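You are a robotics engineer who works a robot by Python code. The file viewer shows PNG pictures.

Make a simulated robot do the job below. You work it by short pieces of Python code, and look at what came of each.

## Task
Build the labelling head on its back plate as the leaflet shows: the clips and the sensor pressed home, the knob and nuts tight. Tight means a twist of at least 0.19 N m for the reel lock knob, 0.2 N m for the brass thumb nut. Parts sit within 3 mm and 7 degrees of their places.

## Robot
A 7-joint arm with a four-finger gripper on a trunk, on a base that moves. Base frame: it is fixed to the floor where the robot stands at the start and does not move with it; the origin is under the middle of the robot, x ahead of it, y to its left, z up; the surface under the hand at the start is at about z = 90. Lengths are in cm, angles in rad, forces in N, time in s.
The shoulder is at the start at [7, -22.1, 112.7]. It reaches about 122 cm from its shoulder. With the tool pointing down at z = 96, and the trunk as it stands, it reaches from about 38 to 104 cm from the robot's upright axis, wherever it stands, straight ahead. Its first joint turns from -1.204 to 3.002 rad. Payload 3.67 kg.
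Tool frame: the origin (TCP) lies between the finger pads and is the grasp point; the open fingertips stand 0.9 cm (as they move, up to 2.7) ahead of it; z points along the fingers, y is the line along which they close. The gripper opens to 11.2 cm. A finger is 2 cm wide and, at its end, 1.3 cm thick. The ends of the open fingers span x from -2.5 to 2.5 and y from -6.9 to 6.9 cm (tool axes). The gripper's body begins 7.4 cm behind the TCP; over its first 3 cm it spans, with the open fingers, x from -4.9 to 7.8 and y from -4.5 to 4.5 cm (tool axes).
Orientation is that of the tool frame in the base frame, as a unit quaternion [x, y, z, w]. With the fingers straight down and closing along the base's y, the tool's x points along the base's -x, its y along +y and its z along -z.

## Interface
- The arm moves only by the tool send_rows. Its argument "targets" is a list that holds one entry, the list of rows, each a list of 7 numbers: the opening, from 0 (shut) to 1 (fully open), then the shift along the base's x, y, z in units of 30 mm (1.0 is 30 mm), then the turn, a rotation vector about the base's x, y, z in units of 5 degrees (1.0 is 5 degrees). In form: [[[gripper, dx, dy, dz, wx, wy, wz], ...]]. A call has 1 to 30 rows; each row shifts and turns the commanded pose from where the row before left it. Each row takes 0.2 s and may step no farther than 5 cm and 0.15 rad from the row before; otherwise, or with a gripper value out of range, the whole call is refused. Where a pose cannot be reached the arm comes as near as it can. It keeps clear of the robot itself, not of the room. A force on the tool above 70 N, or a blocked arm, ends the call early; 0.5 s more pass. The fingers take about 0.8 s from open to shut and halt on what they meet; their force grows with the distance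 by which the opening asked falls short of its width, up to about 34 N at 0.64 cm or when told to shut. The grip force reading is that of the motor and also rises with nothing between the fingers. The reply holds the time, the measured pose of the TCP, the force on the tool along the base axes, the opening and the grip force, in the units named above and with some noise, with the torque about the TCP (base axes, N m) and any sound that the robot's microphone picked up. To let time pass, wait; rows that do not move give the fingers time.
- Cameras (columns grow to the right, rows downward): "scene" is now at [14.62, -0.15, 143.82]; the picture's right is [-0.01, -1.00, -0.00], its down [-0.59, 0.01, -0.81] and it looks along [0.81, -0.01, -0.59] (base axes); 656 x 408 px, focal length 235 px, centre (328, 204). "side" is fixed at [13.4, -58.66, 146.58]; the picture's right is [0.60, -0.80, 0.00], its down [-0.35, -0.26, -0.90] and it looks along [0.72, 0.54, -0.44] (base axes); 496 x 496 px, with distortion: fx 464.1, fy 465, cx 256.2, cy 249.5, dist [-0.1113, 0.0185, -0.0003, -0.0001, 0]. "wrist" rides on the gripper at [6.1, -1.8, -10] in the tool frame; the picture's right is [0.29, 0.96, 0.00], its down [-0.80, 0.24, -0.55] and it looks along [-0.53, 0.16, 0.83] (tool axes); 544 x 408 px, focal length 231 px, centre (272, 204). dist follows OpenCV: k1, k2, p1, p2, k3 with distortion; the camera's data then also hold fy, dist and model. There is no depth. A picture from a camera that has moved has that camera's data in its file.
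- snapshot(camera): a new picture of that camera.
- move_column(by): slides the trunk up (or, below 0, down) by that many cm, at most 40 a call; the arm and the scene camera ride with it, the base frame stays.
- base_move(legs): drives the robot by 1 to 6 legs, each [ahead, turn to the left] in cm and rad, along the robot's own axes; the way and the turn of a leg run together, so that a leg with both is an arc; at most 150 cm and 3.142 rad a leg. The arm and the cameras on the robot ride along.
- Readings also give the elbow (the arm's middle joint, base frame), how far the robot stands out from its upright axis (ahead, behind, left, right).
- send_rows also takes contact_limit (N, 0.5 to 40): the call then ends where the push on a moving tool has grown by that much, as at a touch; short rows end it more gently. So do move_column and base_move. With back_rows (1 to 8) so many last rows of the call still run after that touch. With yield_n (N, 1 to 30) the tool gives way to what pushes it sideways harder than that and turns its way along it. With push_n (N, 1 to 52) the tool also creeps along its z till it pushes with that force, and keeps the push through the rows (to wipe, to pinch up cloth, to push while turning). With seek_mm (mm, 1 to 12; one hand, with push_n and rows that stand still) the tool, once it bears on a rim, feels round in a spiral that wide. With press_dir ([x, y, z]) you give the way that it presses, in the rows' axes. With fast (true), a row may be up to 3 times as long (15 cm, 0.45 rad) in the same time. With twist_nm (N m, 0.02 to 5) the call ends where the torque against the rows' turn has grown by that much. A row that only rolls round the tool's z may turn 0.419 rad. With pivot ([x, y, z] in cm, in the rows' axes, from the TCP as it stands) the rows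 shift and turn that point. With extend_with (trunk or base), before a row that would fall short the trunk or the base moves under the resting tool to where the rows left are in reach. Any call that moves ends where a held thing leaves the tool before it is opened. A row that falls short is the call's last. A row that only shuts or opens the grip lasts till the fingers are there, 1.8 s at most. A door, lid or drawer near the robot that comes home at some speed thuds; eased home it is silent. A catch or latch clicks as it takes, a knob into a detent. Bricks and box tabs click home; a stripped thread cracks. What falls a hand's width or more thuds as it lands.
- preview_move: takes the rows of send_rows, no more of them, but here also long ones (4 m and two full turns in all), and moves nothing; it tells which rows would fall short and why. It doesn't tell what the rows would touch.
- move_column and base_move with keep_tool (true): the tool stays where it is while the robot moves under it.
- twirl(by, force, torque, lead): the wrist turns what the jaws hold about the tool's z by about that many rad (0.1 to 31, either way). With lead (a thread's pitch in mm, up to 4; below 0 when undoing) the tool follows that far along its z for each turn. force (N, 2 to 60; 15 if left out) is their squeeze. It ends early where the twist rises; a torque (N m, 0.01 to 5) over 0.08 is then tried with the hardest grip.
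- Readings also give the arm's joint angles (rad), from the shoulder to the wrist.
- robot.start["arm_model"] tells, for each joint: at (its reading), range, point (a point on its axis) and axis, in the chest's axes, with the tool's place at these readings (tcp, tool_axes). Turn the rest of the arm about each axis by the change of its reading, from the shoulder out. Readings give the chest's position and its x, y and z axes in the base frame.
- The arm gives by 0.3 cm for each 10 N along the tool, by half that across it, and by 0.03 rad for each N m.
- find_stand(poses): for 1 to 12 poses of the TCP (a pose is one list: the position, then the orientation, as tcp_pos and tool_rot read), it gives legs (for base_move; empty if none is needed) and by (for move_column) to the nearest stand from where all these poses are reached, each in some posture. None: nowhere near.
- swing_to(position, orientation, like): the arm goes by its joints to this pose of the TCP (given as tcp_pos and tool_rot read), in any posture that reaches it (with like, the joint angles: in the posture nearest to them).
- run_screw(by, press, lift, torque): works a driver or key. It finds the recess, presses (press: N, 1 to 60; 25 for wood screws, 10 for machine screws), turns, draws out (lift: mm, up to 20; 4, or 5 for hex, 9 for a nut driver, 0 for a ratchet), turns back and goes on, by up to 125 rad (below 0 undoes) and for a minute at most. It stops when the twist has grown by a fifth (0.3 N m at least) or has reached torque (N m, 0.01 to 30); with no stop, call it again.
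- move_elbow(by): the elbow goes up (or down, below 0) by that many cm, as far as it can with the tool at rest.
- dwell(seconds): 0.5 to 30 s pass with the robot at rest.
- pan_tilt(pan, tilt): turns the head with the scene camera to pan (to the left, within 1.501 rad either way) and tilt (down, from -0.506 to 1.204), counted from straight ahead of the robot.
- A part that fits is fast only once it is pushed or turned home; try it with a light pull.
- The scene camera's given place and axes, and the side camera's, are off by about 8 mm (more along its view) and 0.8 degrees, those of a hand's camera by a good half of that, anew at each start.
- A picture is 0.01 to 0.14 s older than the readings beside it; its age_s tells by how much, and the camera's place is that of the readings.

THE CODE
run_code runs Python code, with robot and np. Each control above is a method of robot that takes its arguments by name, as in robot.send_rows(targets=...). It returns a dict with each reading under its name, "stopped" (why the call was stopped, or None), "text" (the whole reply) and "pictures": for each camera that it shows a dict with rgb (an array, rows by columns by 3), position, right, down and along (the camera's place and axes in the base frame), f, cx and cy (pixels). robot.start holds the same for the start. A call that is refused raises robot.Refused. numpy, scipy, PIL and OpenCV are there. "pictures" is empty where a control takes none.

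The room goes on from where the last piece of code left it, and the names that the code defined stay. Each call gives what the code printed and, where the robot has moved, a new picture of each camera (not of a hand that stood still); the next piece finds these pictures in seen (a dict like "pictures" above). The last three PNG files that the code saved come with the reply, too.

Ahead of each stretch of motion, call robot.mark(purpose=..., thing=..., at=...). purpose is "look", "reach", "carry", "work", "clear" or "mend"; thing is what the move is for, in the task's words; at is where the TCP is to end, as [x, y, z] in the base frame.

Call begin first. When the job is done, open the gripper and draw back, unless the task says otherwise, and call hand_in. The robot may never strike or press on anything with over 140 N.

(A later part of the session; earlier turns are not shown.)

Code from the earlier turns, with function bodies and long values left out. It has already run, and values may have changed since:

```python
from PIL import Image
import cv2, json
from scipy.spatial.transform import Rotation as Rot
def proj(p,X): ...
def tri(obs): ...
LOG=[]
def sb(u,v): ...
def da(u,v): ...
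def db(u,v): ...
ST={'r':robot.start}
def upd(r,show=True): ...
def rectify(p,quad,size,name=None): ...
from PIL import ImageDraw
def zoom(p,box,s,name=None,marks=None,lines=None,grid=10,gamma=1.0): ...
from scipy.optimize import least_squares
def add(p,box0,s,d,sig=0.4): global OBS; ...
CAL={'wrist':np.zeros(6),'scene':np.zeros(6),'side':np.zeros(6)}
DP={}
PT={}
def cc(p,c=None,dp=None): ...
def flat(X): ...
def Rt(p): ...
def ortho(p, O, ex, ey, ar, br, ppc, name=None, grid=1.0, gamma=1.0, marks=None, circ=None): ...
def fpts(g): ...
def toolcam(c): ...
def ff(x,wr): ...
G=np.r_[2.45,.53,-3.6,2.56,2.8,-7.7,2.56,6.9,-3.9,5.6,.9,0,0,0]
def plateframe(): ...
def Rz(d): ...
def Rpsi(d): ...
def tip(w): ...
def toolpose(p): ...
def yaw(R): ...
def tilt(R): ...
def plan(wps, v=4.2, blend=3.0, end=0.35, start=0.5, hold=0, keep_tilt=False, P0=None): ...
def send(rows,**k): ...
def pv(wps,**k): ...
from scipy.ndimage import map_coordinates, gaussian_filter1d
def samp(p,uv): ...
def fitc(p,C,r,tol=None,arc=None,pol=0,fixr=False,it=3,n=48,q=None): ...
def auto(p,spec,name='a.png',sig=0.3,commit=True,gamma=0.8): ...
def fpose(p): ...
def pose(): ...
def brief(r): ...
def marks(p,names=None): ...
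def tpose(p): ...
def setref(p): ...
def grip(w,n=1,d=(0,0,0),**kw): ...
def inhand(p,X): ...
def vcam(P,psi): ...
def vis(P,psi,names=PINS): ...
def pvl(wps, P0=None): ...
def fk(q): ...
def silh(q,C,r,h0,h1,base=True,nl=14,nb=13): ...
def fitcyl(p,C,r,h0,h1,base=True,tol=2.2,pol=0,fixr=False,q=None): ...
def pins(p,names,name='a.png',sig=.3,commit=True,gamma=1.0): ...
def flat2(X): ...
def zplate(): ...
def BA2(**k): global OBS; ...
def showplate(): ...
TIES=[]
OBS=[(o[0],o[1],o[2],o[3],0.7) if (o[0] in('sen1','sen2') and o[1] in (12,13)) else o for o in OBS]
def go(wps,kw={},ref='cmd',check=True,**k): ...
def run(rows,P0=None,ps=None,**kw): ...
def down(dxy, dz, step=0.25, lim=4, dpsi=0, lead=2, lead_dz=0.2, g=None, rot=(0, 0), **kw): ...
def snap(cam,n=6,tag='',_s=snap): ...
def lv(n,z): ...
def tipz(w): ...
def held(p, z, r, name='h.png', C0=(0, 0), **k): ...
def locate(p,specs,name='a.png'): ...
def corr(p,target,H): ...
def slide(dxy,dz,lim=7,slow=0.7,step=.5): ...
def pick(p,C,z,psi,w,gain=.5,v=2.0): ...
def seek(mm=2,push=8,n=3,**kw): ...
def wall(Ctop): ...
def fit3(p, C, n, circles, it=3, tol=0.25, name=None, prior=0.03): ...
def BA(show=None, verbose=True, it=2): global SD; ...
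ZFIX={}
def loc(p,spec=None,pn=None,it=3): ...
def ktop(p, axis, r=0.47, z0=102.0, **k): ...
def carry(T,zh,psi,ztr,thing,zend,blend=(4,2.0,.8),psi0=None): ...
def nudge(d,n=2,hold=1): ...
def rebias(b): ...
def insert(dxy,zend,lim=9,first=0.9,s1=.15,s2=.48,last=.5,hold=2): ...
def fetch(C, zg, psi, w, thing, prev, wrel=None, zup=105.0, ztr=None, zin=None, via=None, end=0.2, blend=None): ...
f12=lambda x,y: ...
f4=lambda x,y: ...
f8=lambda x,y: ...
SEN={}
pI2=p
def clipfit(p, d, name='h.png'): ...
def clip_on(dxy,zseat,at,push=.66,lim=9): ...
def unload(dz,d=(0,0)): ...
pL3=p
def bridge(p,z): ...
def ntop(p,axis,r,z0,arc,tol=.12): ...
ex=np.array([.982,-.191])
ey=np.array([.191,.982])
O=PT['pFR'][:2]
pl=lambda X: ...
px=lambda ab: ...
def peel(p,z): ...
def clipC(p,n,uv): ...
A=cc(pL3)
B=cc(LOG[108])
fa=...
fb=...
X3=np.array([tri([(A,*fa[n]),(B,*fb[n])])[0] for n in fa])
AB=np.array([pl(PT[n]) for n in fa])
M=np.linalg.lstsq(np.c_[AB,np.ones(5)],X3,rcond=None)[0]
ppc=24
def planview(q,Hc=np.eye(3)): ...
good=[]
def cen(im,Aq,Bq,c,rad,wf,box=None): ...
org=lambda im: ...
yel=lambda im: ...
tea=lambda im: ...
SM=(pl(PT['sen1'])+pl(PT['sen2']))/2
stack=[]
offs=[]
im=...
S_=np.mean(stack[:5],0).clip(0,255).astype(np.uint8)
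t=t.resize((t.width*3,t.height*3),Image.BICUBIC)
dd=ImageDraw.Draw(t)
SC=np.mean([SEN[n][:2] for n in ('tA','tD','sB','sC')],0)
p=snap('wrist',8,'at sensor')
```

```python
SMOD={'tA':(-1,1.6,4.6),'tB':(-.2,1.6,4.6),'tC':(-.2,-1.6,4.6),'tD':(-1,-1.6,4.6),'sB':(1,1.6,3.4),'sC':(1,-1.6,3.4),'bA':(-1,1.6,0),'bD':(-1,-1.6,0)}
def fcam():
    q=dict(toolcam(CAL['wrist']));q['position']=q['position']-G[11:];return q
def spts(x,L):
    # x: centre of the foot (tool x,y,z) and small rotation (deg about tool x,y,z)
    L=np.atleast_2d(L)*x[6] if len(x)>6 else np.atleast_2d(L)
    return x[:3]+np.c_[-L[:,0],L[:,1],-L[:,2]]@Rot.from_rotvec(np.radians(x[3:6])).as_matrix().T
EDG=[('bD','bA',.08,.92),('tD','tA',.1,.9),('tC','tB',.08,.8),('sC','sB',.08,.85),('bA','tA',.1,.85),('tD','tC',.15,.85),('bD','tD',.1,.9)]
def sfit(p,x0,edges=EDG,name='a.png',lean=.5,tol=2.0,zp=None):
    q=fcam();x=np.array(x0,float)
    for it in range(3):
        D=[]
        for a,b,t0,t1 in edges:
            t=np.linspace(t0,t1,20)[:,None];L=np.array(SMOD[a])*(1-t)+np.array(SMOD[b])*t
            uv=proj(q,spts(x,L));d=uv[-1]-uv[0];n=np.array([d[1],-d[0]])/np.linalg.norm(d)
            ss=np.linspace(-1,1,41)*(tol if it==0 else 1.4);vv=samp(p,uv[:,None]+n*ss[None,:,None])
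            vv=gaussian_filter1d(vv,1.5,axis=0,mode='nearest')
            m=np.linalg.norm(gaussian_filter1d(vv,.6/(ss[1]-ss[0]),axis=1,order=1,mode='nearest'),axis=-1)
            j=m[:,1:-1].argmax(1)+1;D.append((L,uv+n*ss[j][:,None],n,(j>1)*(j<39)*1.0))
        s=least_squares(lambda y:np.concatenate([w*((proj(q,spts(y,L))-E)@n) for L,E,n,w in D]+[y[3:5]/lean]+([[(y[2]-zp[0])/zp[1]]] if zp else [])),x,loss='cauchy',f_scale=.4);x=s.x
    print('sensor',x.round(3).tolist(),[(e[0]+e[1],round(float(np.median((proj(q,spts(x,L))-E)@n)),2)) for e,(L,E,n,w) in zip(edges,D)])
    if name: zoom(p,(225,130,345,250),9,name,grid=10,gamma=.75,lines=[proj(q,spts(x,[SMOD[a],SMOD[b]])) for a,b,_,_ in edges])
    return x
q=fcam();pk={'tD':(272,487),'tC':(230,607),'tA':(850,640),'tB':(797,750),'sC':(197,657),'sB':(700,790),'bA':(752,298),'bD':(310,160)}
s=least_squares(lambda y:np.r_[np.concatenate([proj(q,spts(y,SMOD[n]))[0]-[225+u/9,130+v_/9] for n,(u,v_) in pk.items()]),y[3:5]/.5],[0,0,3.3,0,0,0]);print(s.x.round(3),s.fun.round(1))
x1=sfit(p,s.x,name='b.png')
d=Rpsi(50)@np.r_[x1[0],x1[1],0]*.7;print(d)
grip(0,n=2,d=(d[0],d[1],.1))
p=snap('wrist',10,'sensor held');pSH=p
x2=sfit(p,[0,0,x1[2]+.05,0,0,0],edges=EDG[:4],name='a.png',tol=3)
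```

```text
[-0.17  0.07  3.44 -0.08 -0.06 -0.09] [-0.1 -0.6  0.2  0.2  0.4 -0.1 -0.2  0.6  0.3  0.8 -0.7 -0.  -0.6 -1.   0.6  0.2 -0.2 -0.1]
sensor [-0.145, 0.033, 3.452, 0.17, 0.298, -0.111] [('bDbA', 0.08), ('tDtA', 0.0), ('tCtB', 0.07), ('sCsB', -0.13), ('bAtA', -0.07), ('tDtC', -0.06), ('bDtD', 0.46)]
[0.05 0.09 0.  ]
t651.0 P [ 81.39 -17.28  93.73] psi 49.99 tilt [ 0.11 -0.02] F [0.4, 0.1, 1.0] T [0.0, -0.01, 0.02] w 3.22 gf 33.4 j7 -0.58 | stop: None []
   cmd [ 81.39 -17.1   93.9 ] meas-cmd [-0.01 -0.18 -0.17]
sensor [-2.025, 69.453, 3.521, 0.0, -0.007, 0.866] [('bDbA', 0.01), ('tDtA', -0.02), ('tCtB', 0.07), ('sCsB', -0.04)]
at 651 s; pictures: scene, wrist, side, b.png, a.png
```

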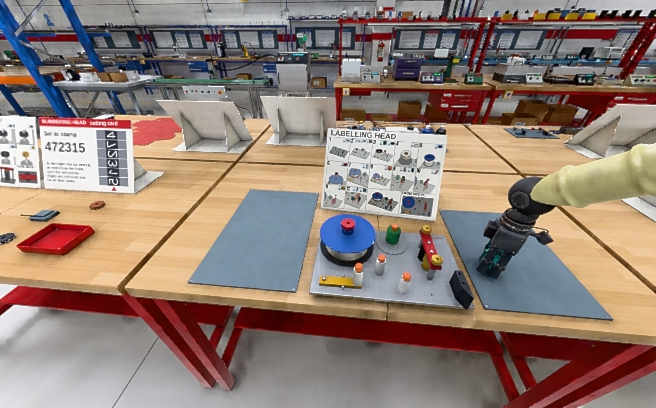

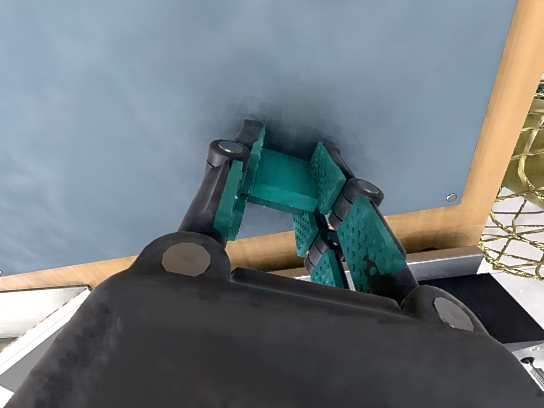

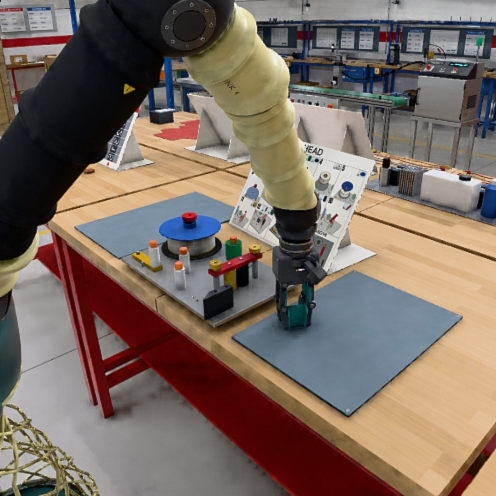

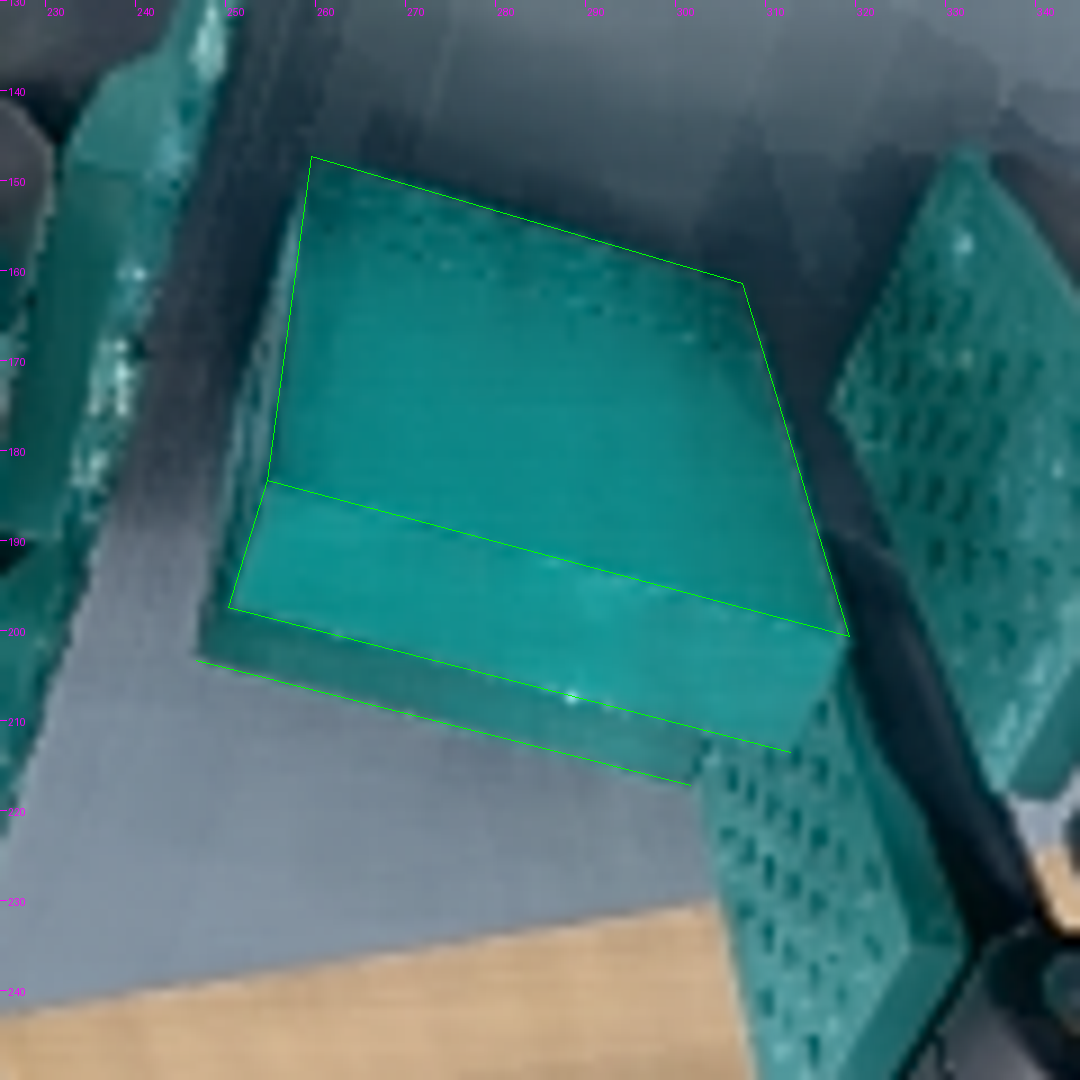

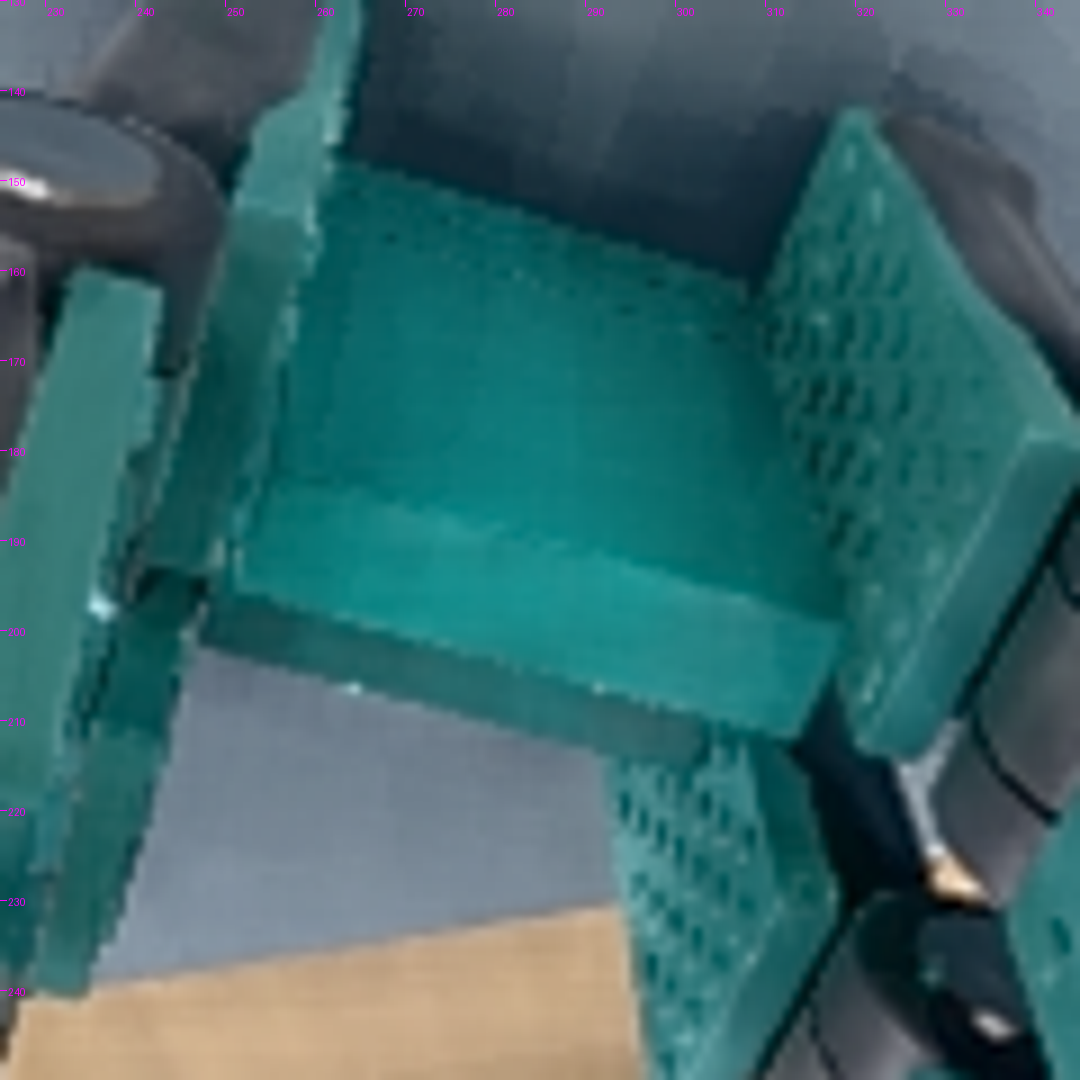

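```python
E2=[('bD','bA',.12,.92),('tD','tA',.1,.9),('tC','tB',.08,.8),('sC','sB',.08,.75),('tA','tB',.2,.9),('tD','tC',.15,.85)]
x2=sfit(p,[-.08,0.02,3.52,0,0,0],edges=E2,name='a.png',tol=2.2)
ST_=np.r_[O+ex*SM[0]+ey*(SM[1]-.2)]
print('target centre',ST_,(PT['sen1']+PT['sen2'])/2)
ST_=((PT['sen1']+PT['sen2'])/2)[:2]-.2*ey
T=ST_-(Rpsi(-11.05)@np.r_[x2[0],.02,0])[:2];print(T)
zh=92.5+.55+x2[2]
if abs(x2[0])<.3 and abs(x2[2]-3.5)<.2:
    c=ST['cmd'][0];robot.mark(purpose='carry',thing='sensor',at=[float(T[0]),float(T[1]),95.7])
    go([([c[0],c[1],102.5],50,0),([74.8,-4,103.6],0,0),([T[0],T[1]+.0,103.2],-11,0),([T[0]+.03,T[1]+.03,zh+.15],-11,0)],blend=[3.5,3,1.5],end=.14,hold=1)
    print(ST['r']['elbow'],ST['r']['joint angles'])
    p=snap('wrist',10,'sensor over pegs')
    zoom(p,(0,0,544,330),2.7,'w.png',grid=20,marks=marks(p))
    x3=sfit(p,x2,edges=E2,name='b.png',tol=2)
```

```text
sensor [-0.126, 0.31, 3.515, -3.413, -0.045, -1.46] [('bDbA', 0.15), ('tDtA', -0.01), ('tCtB', 0.06), ('sCsB', -0.12), ('tAtB', -0.11), ('tDtC', 0.15)]
target centre [74.28  3.42] [74.31  3.61 92.49]
[74.15  3.42]
t654.7 P [74.03  3.25 96.49] psi -10.89 tilt [0.15 0.07] F [-0.6, 0.5, 0.2] T [-0.01, -0.02, -0.01] w 3.22 gf 33.4 j7 0.03 | stop: None []
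   cmd [74.18  3.45 96.71] meas-cmd [-0.15 -0.19 -0.22]
[52.14, 6.9, 161.43] [2.827, 0.035, -0.096, 2.417, -0.009, -0.405, 0.03]
sensor [-0.164, 0.293, 3.607, -2.53, 0.241, -1.441] [('bDbA', 0.01), ('tDtA', 0.0), ('tCtB', 0.06), ('sCsB', -0.08), ('tAtB', -0.0), ('tDtC', 0.01)]
at 655 s; pictures: scene, wrist, side, a.png, w.png, b.png
```

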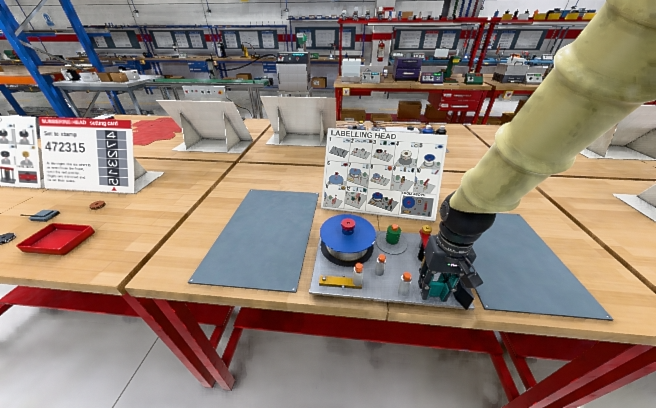

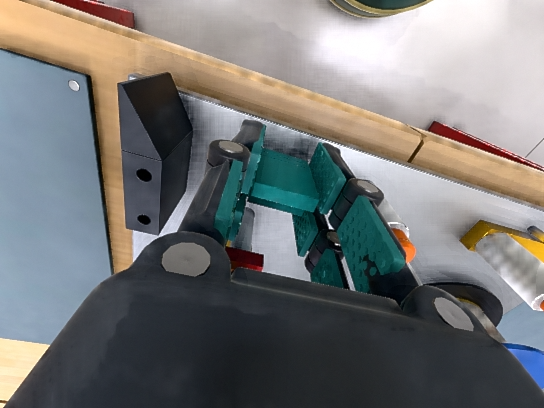

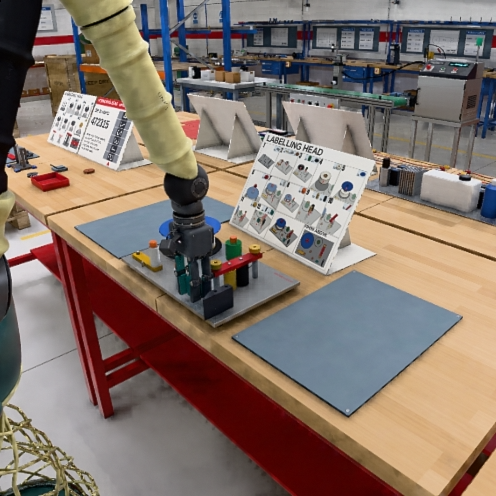

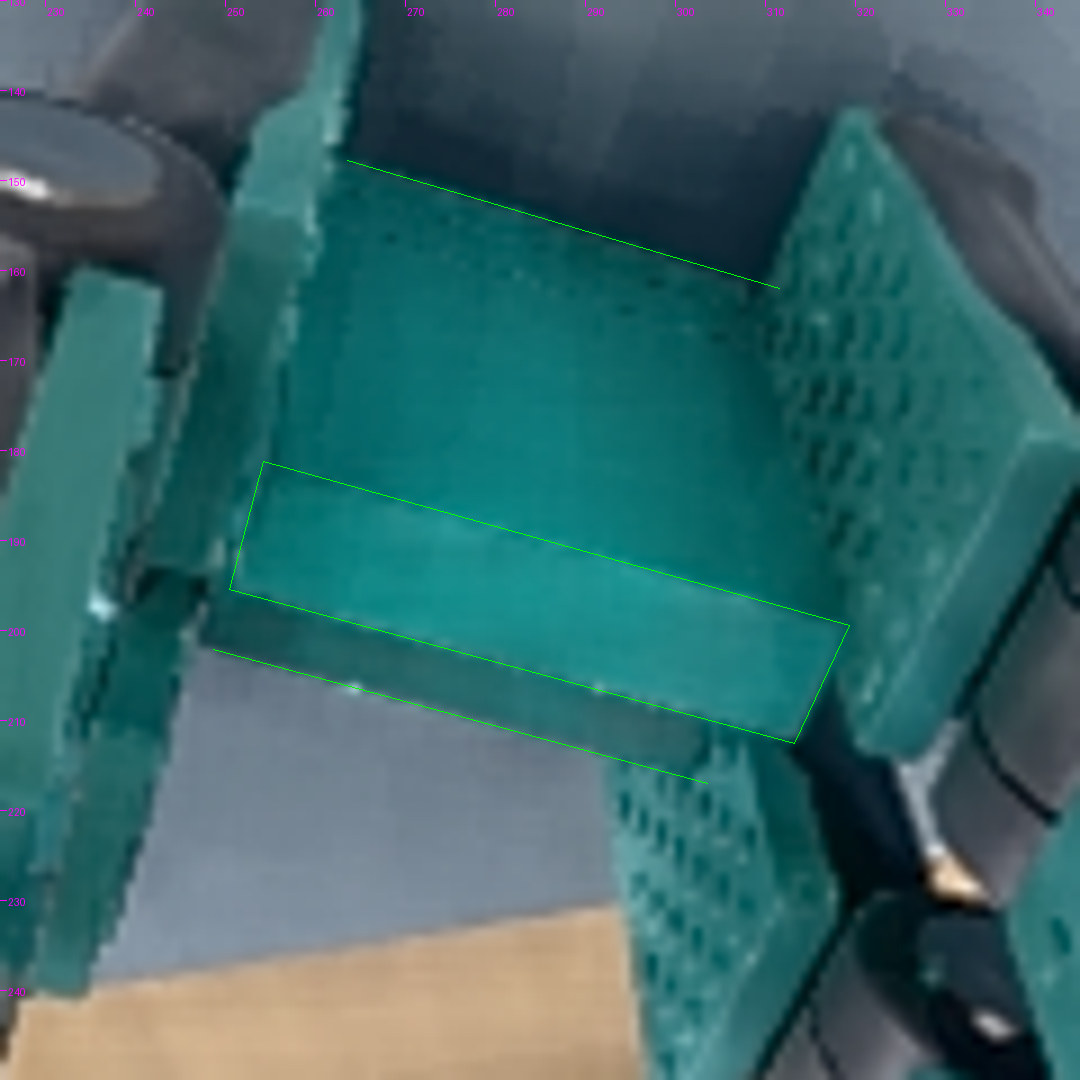

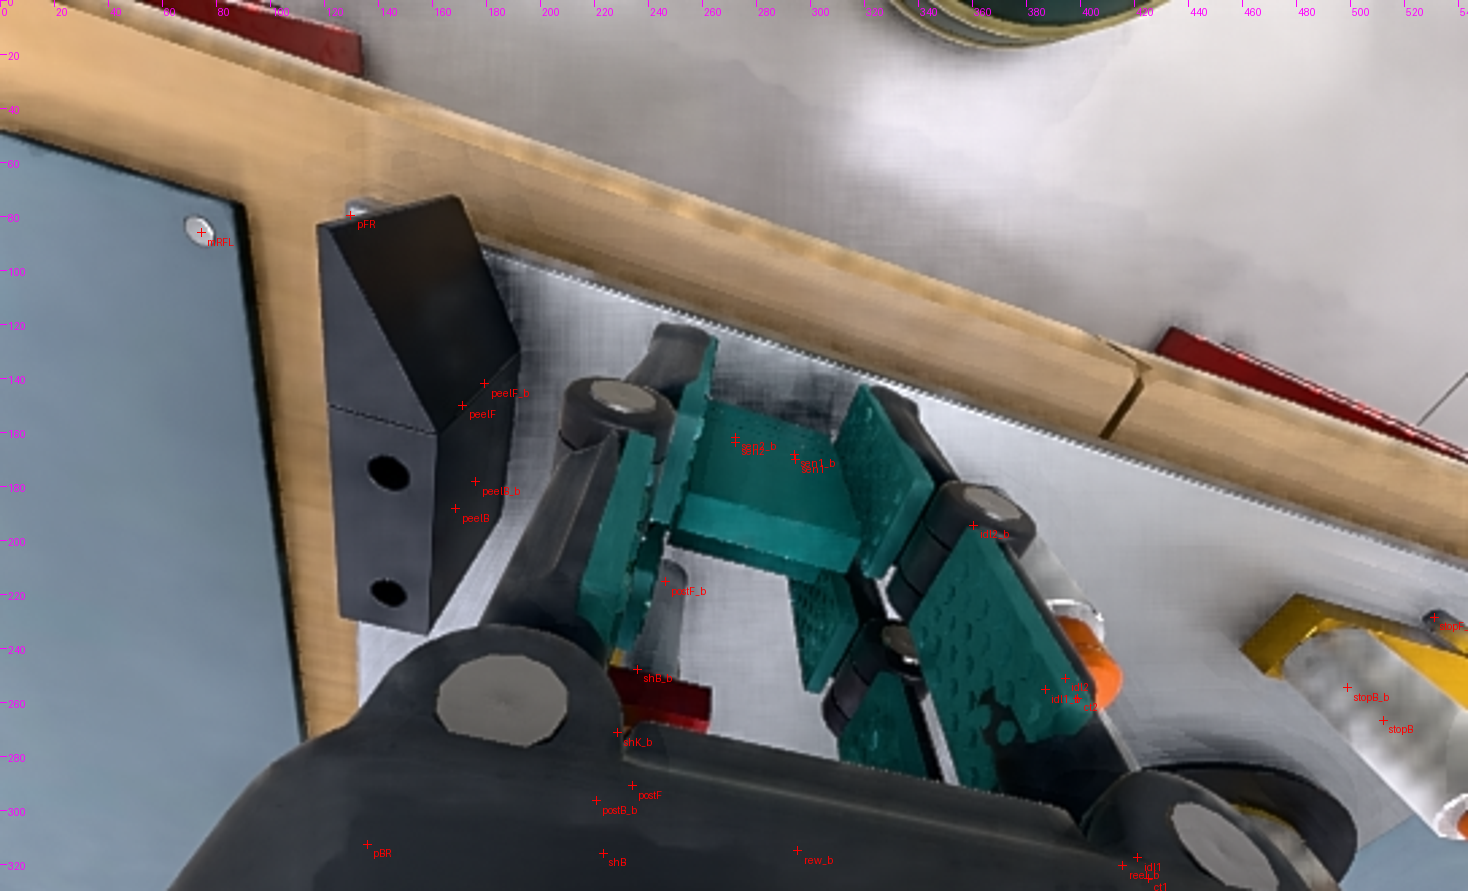

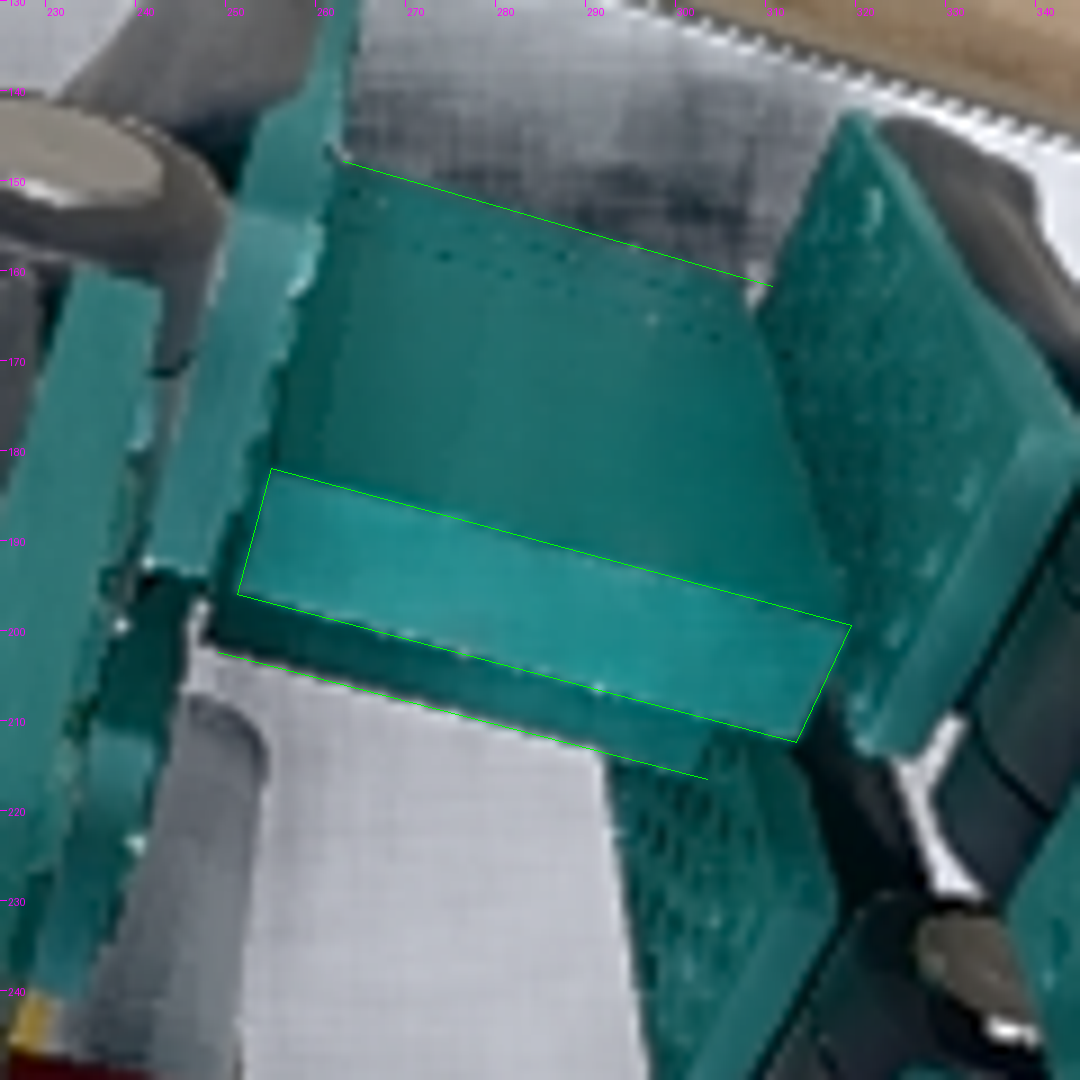

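```python
q=fcam();pk={'tD':(272,470),'tC':(238,595),'tA':(852,627),'tB':(797,742),'sC':(203,648),'sB':(693,773),'bA':(742,282)}
for lean in (.05,2):
    s=least_squares(lambda y:np.r_[np.concatenate([proj(q,spts(y,SMOD[n]))[0]-[225+u/9,130+v_/9] for n,(u,v_) in pk.items()])/.4,y[3]/.1,y[4]/lean,y[5]/1],[0,0,3.5,0,0,0]);print(s.x.round(3),(s.fun*.4).round(1))
xs=s.x
for n,b in (('pt1','peelF'),('pt2','peelB')):
    PT[n]=lv(b,97.16); ZFIX[n]=(97.16,.03); TIES.append((n,b,.035))
SP={'mRFL':dict(r=.3,pol=-1,tol=.18),'pt1':dict(r=.345,pol=1,tol=.2,uv=(144,175)),'pt2':dict(r=.345,pol=1,tol=.2,uv=(143.8,219.5))}
P,R=loc(p,SP,[('postF',dict(h1=3.5,sig=.5)),('stopF',dict(sig=.7))])
print(PT['pt1'],PT['peelF'],PT['pt2'],PT['peelB'])
def holes(P,R,x):
    for n,b in (('sen1',1.0),('sen2',-.6)):
        X=P+R@spts(x,(0,b,0))[0];print(n,(PT[n]-X).round(2))
holes(P,R,xs)
# plate front edge in plate coordinates, here and in an earlier well-located picture
def edge(q,b0,b1):
    out=[]
    for b in np.linspace(b0,b1,12):
        aa=np.linspace(-.5,.5,81);X=np.c_[O+aa[:,None]*ex+b*ey,np.full(81,92.17)]
        v=samp(q,proj(cc(q),X)[None])[0].sum(-1);g=gaussian_filter1d(v,2.5,order=1,mode='nearest');out.append(aa[g.argmax()])
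    return np.median(out).round(3),np.polyfit(np.linspace(b0,b1,12),out,1).round(3)
print(edge(p,7,18),edge(LOG[83],7,18),edge(pI2,7,18),edge(LOG[122],7,18))
```

```text
[-0.16  0.07  3.56  0.03  0.   -0.01] [ 0.3 -0.2 -0.2  0.  -0.1 -0.2 -0.4 -0.1  0.   0.3 -0.   0.4  0.4 -0.1  0.1  0.  -0. ]
[-0.15  0.07  3.57  0.03  0.06 -0.01] [ 0.3 -0.2 -0.2  0.  -0.1 -0.2 -0.4 -0.1  0.1  0.3 -0.   0.4  0.4 -0.2  0.1  0.  -0. ]
mRFL C [ 71.14 -10.43  90.31] r 0.297 e 0.09 d [-0.03 -0.02]
pt1 C [73.34 -3.33 97.16] r 0.338 e 0.11 d [-0.12  0.03]
pt2 C [76.06 -3.86 97.16] r 0.330 e 0.13 d [-0.13  0.04]
postF [78.79  1.27 92.17] r 0.634 e 0.08 d [-0.16  0.01]
stopF [77.63 24.61 92.17] r 0.294 e 0.09 d [-0.02 -0.01]
126 sensor over pegs n 5 rms 0.35 dp [0.06 0.01 0.05] [ 0.01 -0.   -0.02] []
at [74.09  3.26 96.54] psi -10.91 [0.15 0.07] read [74.07  3.24 96.55] meas-chain [-0.09 -0.18 -0.18]
[73.43 -3.36 97.15] [73.46 -3.37 93.61] [76.17 -3.89 97.15] [76.19 -3.9  93.61]
sen1 [ 0.01  0.1  -0.47]
sen2 [ 0.01  0.1  -0.47]
(np.float64(-0.081), array([ 0.01, -0.21])) (np.float64(-0.037), array([-0.  , -0.04])) (np.float64(-0.106), array([ 0.01, -0.23])) (np.float64(-0.056), array([ 0.01, -0.17]))
at 655 s; pictures: b.png, c.png
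```

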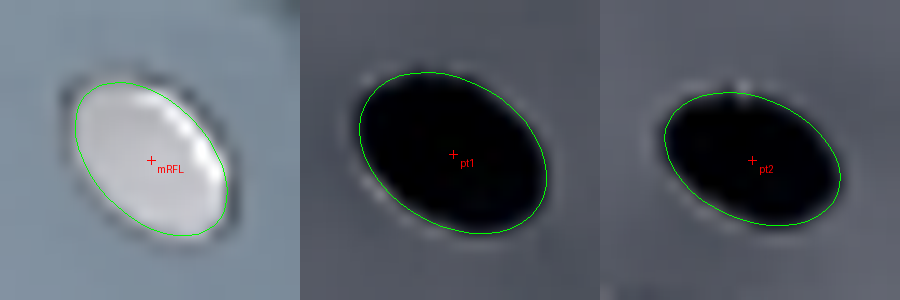

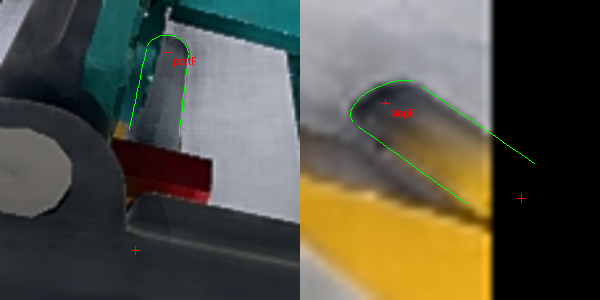

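```python
c=ST['cmd'][0].copy(); dx,dy=.01,.08; ST['last']=(c+[dx,dy,0],ST['cmd'][1])
dz=c[2]-95.97;n=7
rows=[[0,dx/3*(k==0),dy/3*(k==0),-dz/n/3,0,0,0] for k in range(n)]+[[0]*7]*2
r=run(rows,contact_limit=7)
p=snap('wrist',10,'sensor down')
SP={'mRFL':dict(r=.3,pol=-1,tol=.2),'pt1':dict(r=.34,pol=1,tol=.2),'pt2':dict(r=.34,pol=1,tol=.2)}
P,R=loc(p,SP,[('postF',dict(h1=3.0,sig=.7))])
holes(P,R,xs);print('foot z',P[2]-xs[2],edge(p,7,18))
zoom(p,(225,130,345,250),9,'a.png',grid=10,gamma=.75,lines=[proj(fcam(),spts(xs,[SMOD[a],SMOD[b]])) for a,b,_,_ in E2])
```

```text
t656.6 P [74.08  3.46 95.88] psi -10.81 tilt [0.25 0.02] F [1.3, -0.3, 0.1] T [0.01, -0.06, -0.01] w 3.22 gf 33.7 j7 0.03 | stop: None ['mean force: [1.25, -0.22, 0.39]']
   cmd [74.19  3.53 95.97] meas-cmd [-0.11 -0.06 -0.09]
mRFL C [ 71.15 -10.34  90.33] r 0.302 e 0.08 d [-0.03  0.08]
pt1 C [73.35 -3.24 97.15] r 0.341 e 0.13 d [-0.09  0.12]
pt2 C [76.08 -3.78 97.15] r 0.328 e 0.13 d [-0.09  0.12]
postF [78.83  1.3  92.17] r 0.729 e 0.09 d [-0.11  0.05]
127 sensor down n 4 rms 0.15 dp [ 0.03 -0.06  0.07] [ 0.04 -0.01 -0.03] []
at [74.11  3.41 95.95] psi -10.83 [0.26 0.06] read [74.17  3.37 95.96] meas-chain [-0.08 -0.12 -0.02]
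sen1 [-0.01 -0.05  0.11]
sen2 [-0.02 -0.04  0.11]
foot z 92.3880843661441 (np.float64(-0.119), array([ 0.01, -0.22]))
at 657 s; pictures: scene, wrist, side, b.png, c.png, a.png
```

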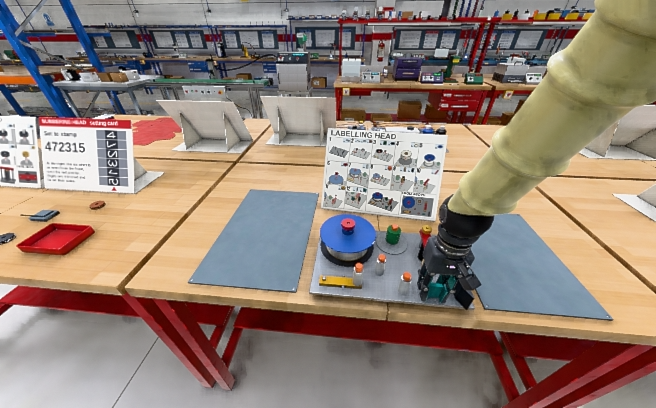

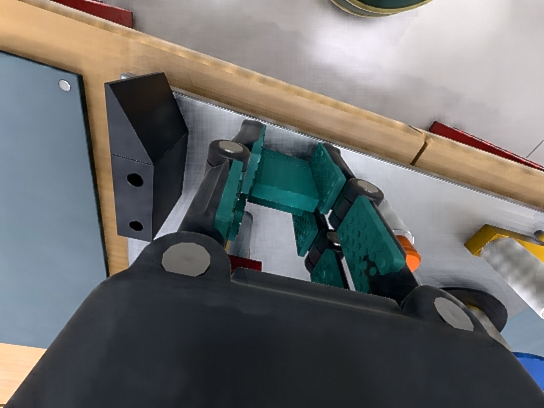

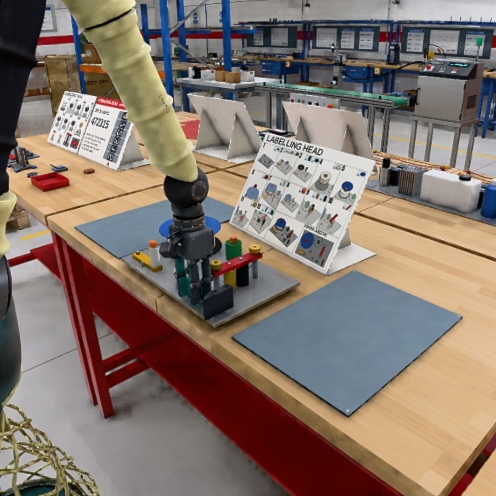

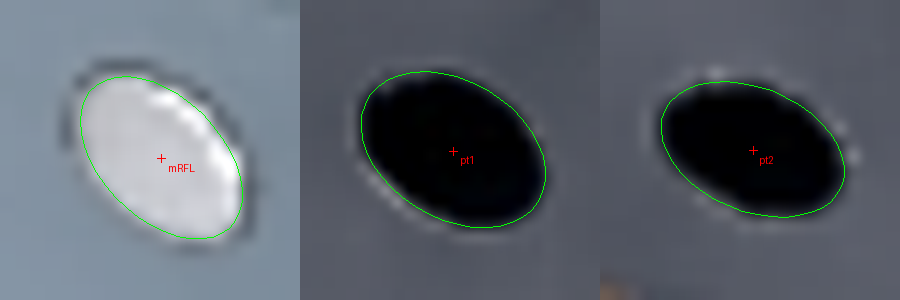

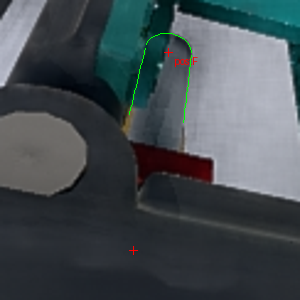

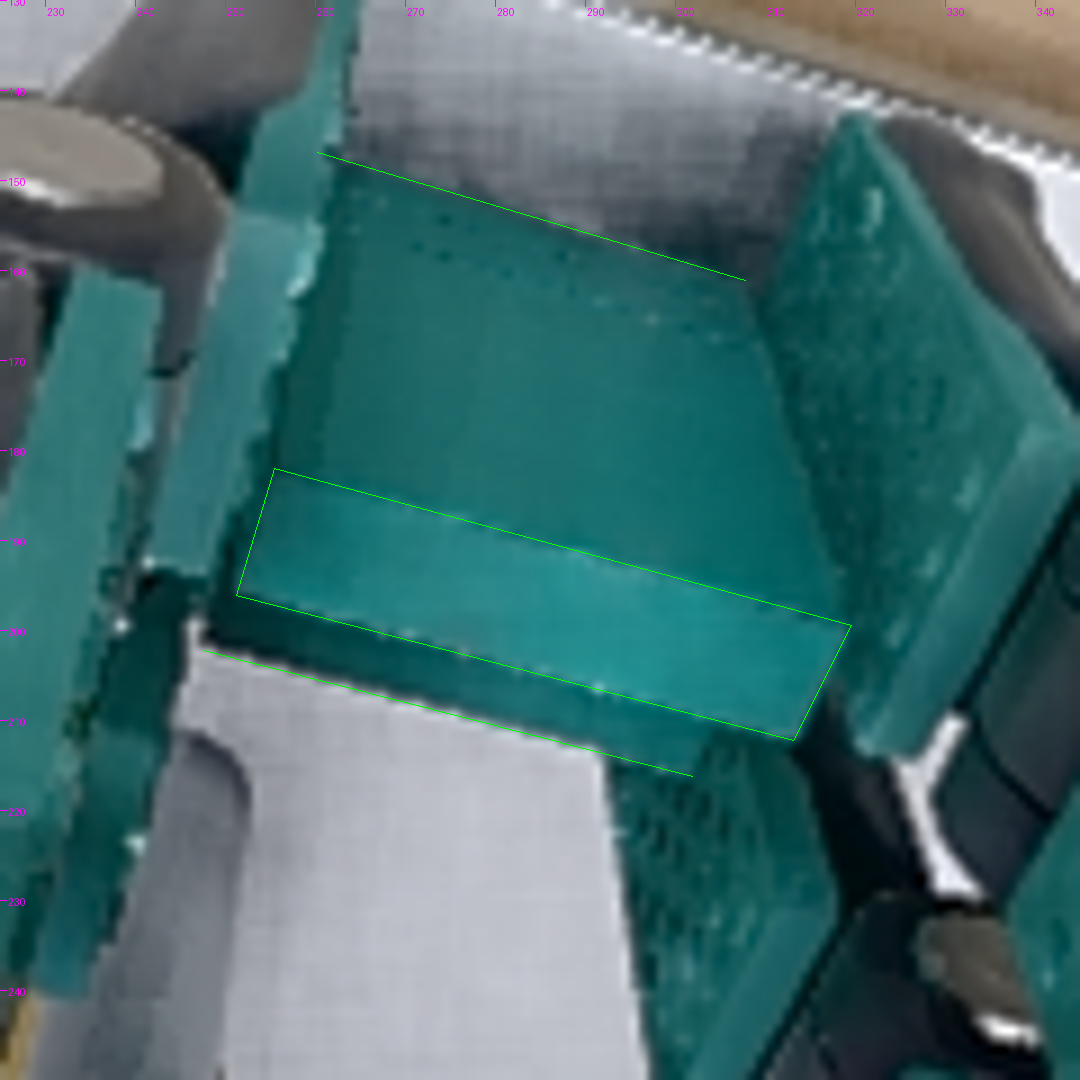

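```python
robot.mark(purpose='work',thing='sensor',at=[74.13,3.4,95.73])
rows=[[0,.03/3*(k==0),-.02/3*(k==0),-.8/6/3,0,0,0] for k in range(6)]+[[0]*7]*2
r=run(rows,contact_limit=28)
p=snap('wrist',10,'sensor pressed')
P,R=loc(p,SP,[('postF',dict(h1=3.0,sig=.7))])
holes(P,R,xs);print('foot z',P[2]-xs[2],edge(p,7,18))
zoom(p,(225,130,345,250),9,'a.png',grid=10,gamma=.75,lines=[proj(fcam(),spts(xs,[SMOD[a],SMOD[b]])) for a,b,_,_ in E2])
```

```text
t658.4 P [74.2   3.41 95.58] psi -10.96 tilt [0.18 0.03] F [2.8, 0.8, 12.0] T [0.02, 0.11, 0.02] w 3.22 gf 33.4 j7 0.03 | stop: None ['mean force: [2.13, 0.39, 12.09]', 'heard: snap']
   cmd [74.22  3.51 95.17] meas-cmd [-0.02 -0.1   0.41]
mRFL C [ 71.2  -10.48  90.33] r 0.299 e 0.08 d [ 0.02 -0.05]
pt1 C [73.46 -3.37 97.14] r 0.342 e 0.12 d [ 0.04 -0.02]
pt2 C [76.22 -3.9  97.14] r 0.334 e 0.10 d [ 0.04 -0.02]
postF [78.97  1.22 92.17] r 0.718 e 0.04 d [ 0.03 -0.04]
128 sensor pressed n 4 rms 0.12 dp [-0.01  0.   -0.03] [ 0.04 -0.01 -0.  ] []
at [74.18  3.42 95.56] psi -10.96 [0.2  0.07] read [74.2   3.39 95.58] meas-chain [-0.03 -0.09  0.39]
sen1 [-0.09 -0.05  0.51]
sen2 [-0.09 -0.05  0.51]
foot z 91.99090644675752 (np.float64(-0.119), array([ 0.01, -0.23]))
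at 658 s; pictures: scene, wrist, side, b.png, c.png, a.png
```

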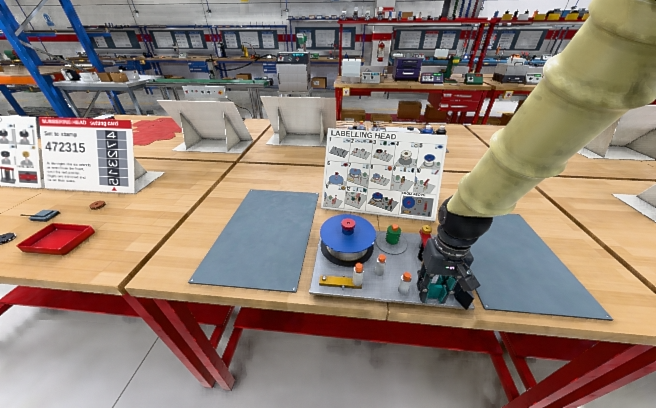

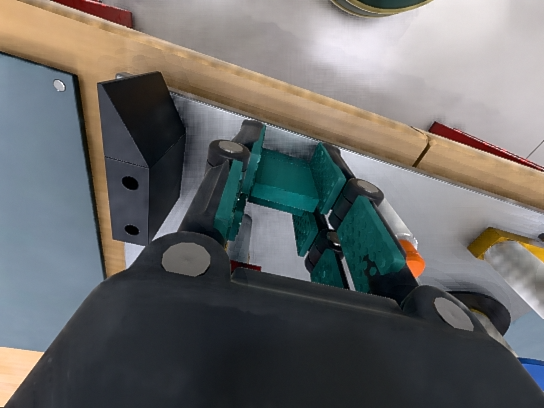

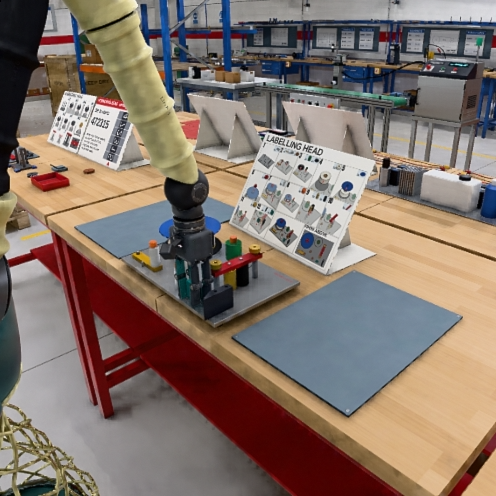

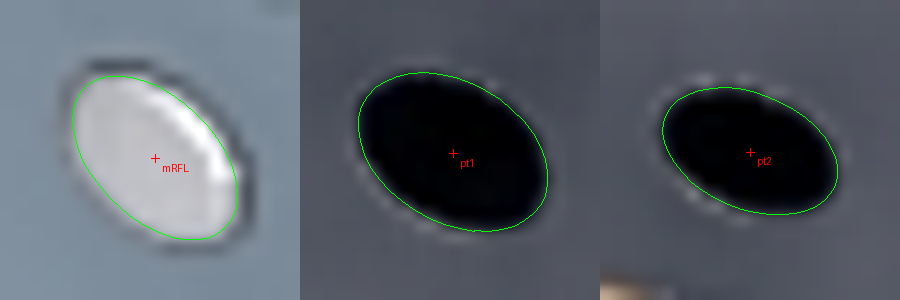

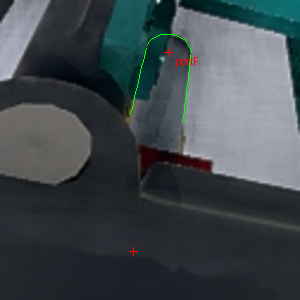

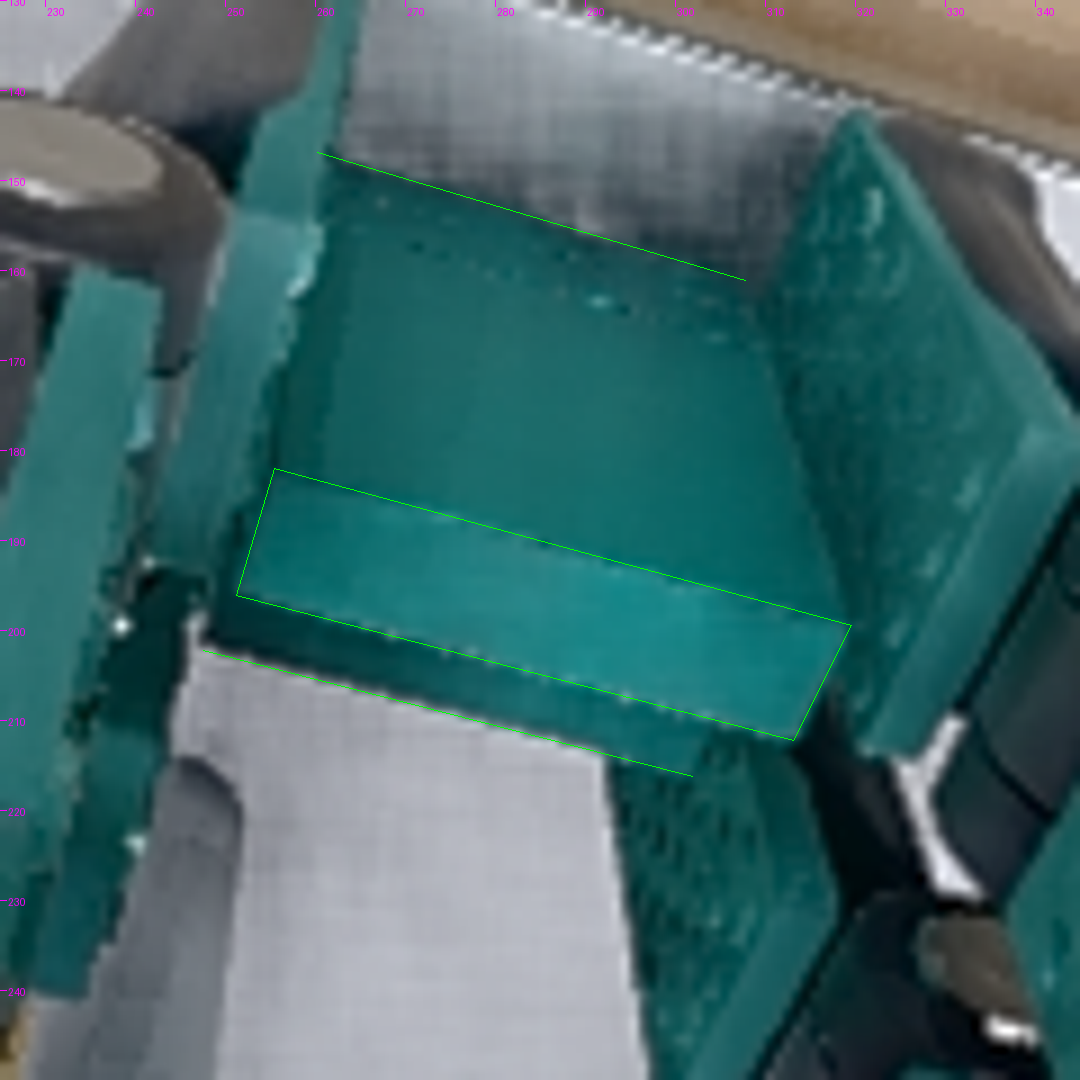

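```python
robot.mark(purpose='clear',thing='sensor',at=[78.,6.,117.])
unload(.43,(.03,0))
grip(4.2)
c=ST['cmd'][0]
go([([c[0],c[1],106],-11,4.2),([78,6,117],-11,7.0)],blend=2.5,end=.3)
p=snap('wrist',10,'final');ps=snap('scene',10,'final');pd=snap('side',10,'final')
zoom(p,(60,20,500,300),3.4,'w.png',grid=0)
zoom(ps,(295,115,495,325),6.5,'s.png',grid=0)
zoom(pd,(110,190,320,340),7,'d.png',grid=0)
```

```text
t659.0 P [74.2   3.41 95.59] psi -10.95 tilt [ 0.15 -0.01] F [-0.3, -2.6, 0.9] T [0.0, 0.02, 0.03] w 3.22 gf 33.6 j7 0.03 | stop: None []
   cmd [74.25  3.51 95.6 ] meas-cmd [-0.05 -0.09 -0.01]
t659.5 P [74.21  3.58 95.54] psi -10.78 tilt [0.12 0.04] F [0.3, -0.1, 0.9] T [-0.02, 0.0, 0.0] w 4.22 gf 0.1 j7 0.03 | stop: None ['mean force: [-0.43, -0.84, 0.8]']
   cmd [74.25  3.51 95.6 ] meas-cmd [-0.03  0.07 -0.06]
t665.1 P [ 77.88   6.12 116.55] psi -10.93 tilt [-0.04  0.  ] F [-0.1, -0.3, -0.9] T [-0.04, 0.01, 0.03] w 7.03 gf 0.1 j7 1.12 | stop: None []
   cmd [ 78.   6. 117.] meas-cmd [-0.12  0.12 -0.45]
at 665 s; pictures: scene, wrist, side, w.png, s.png, d.png
```

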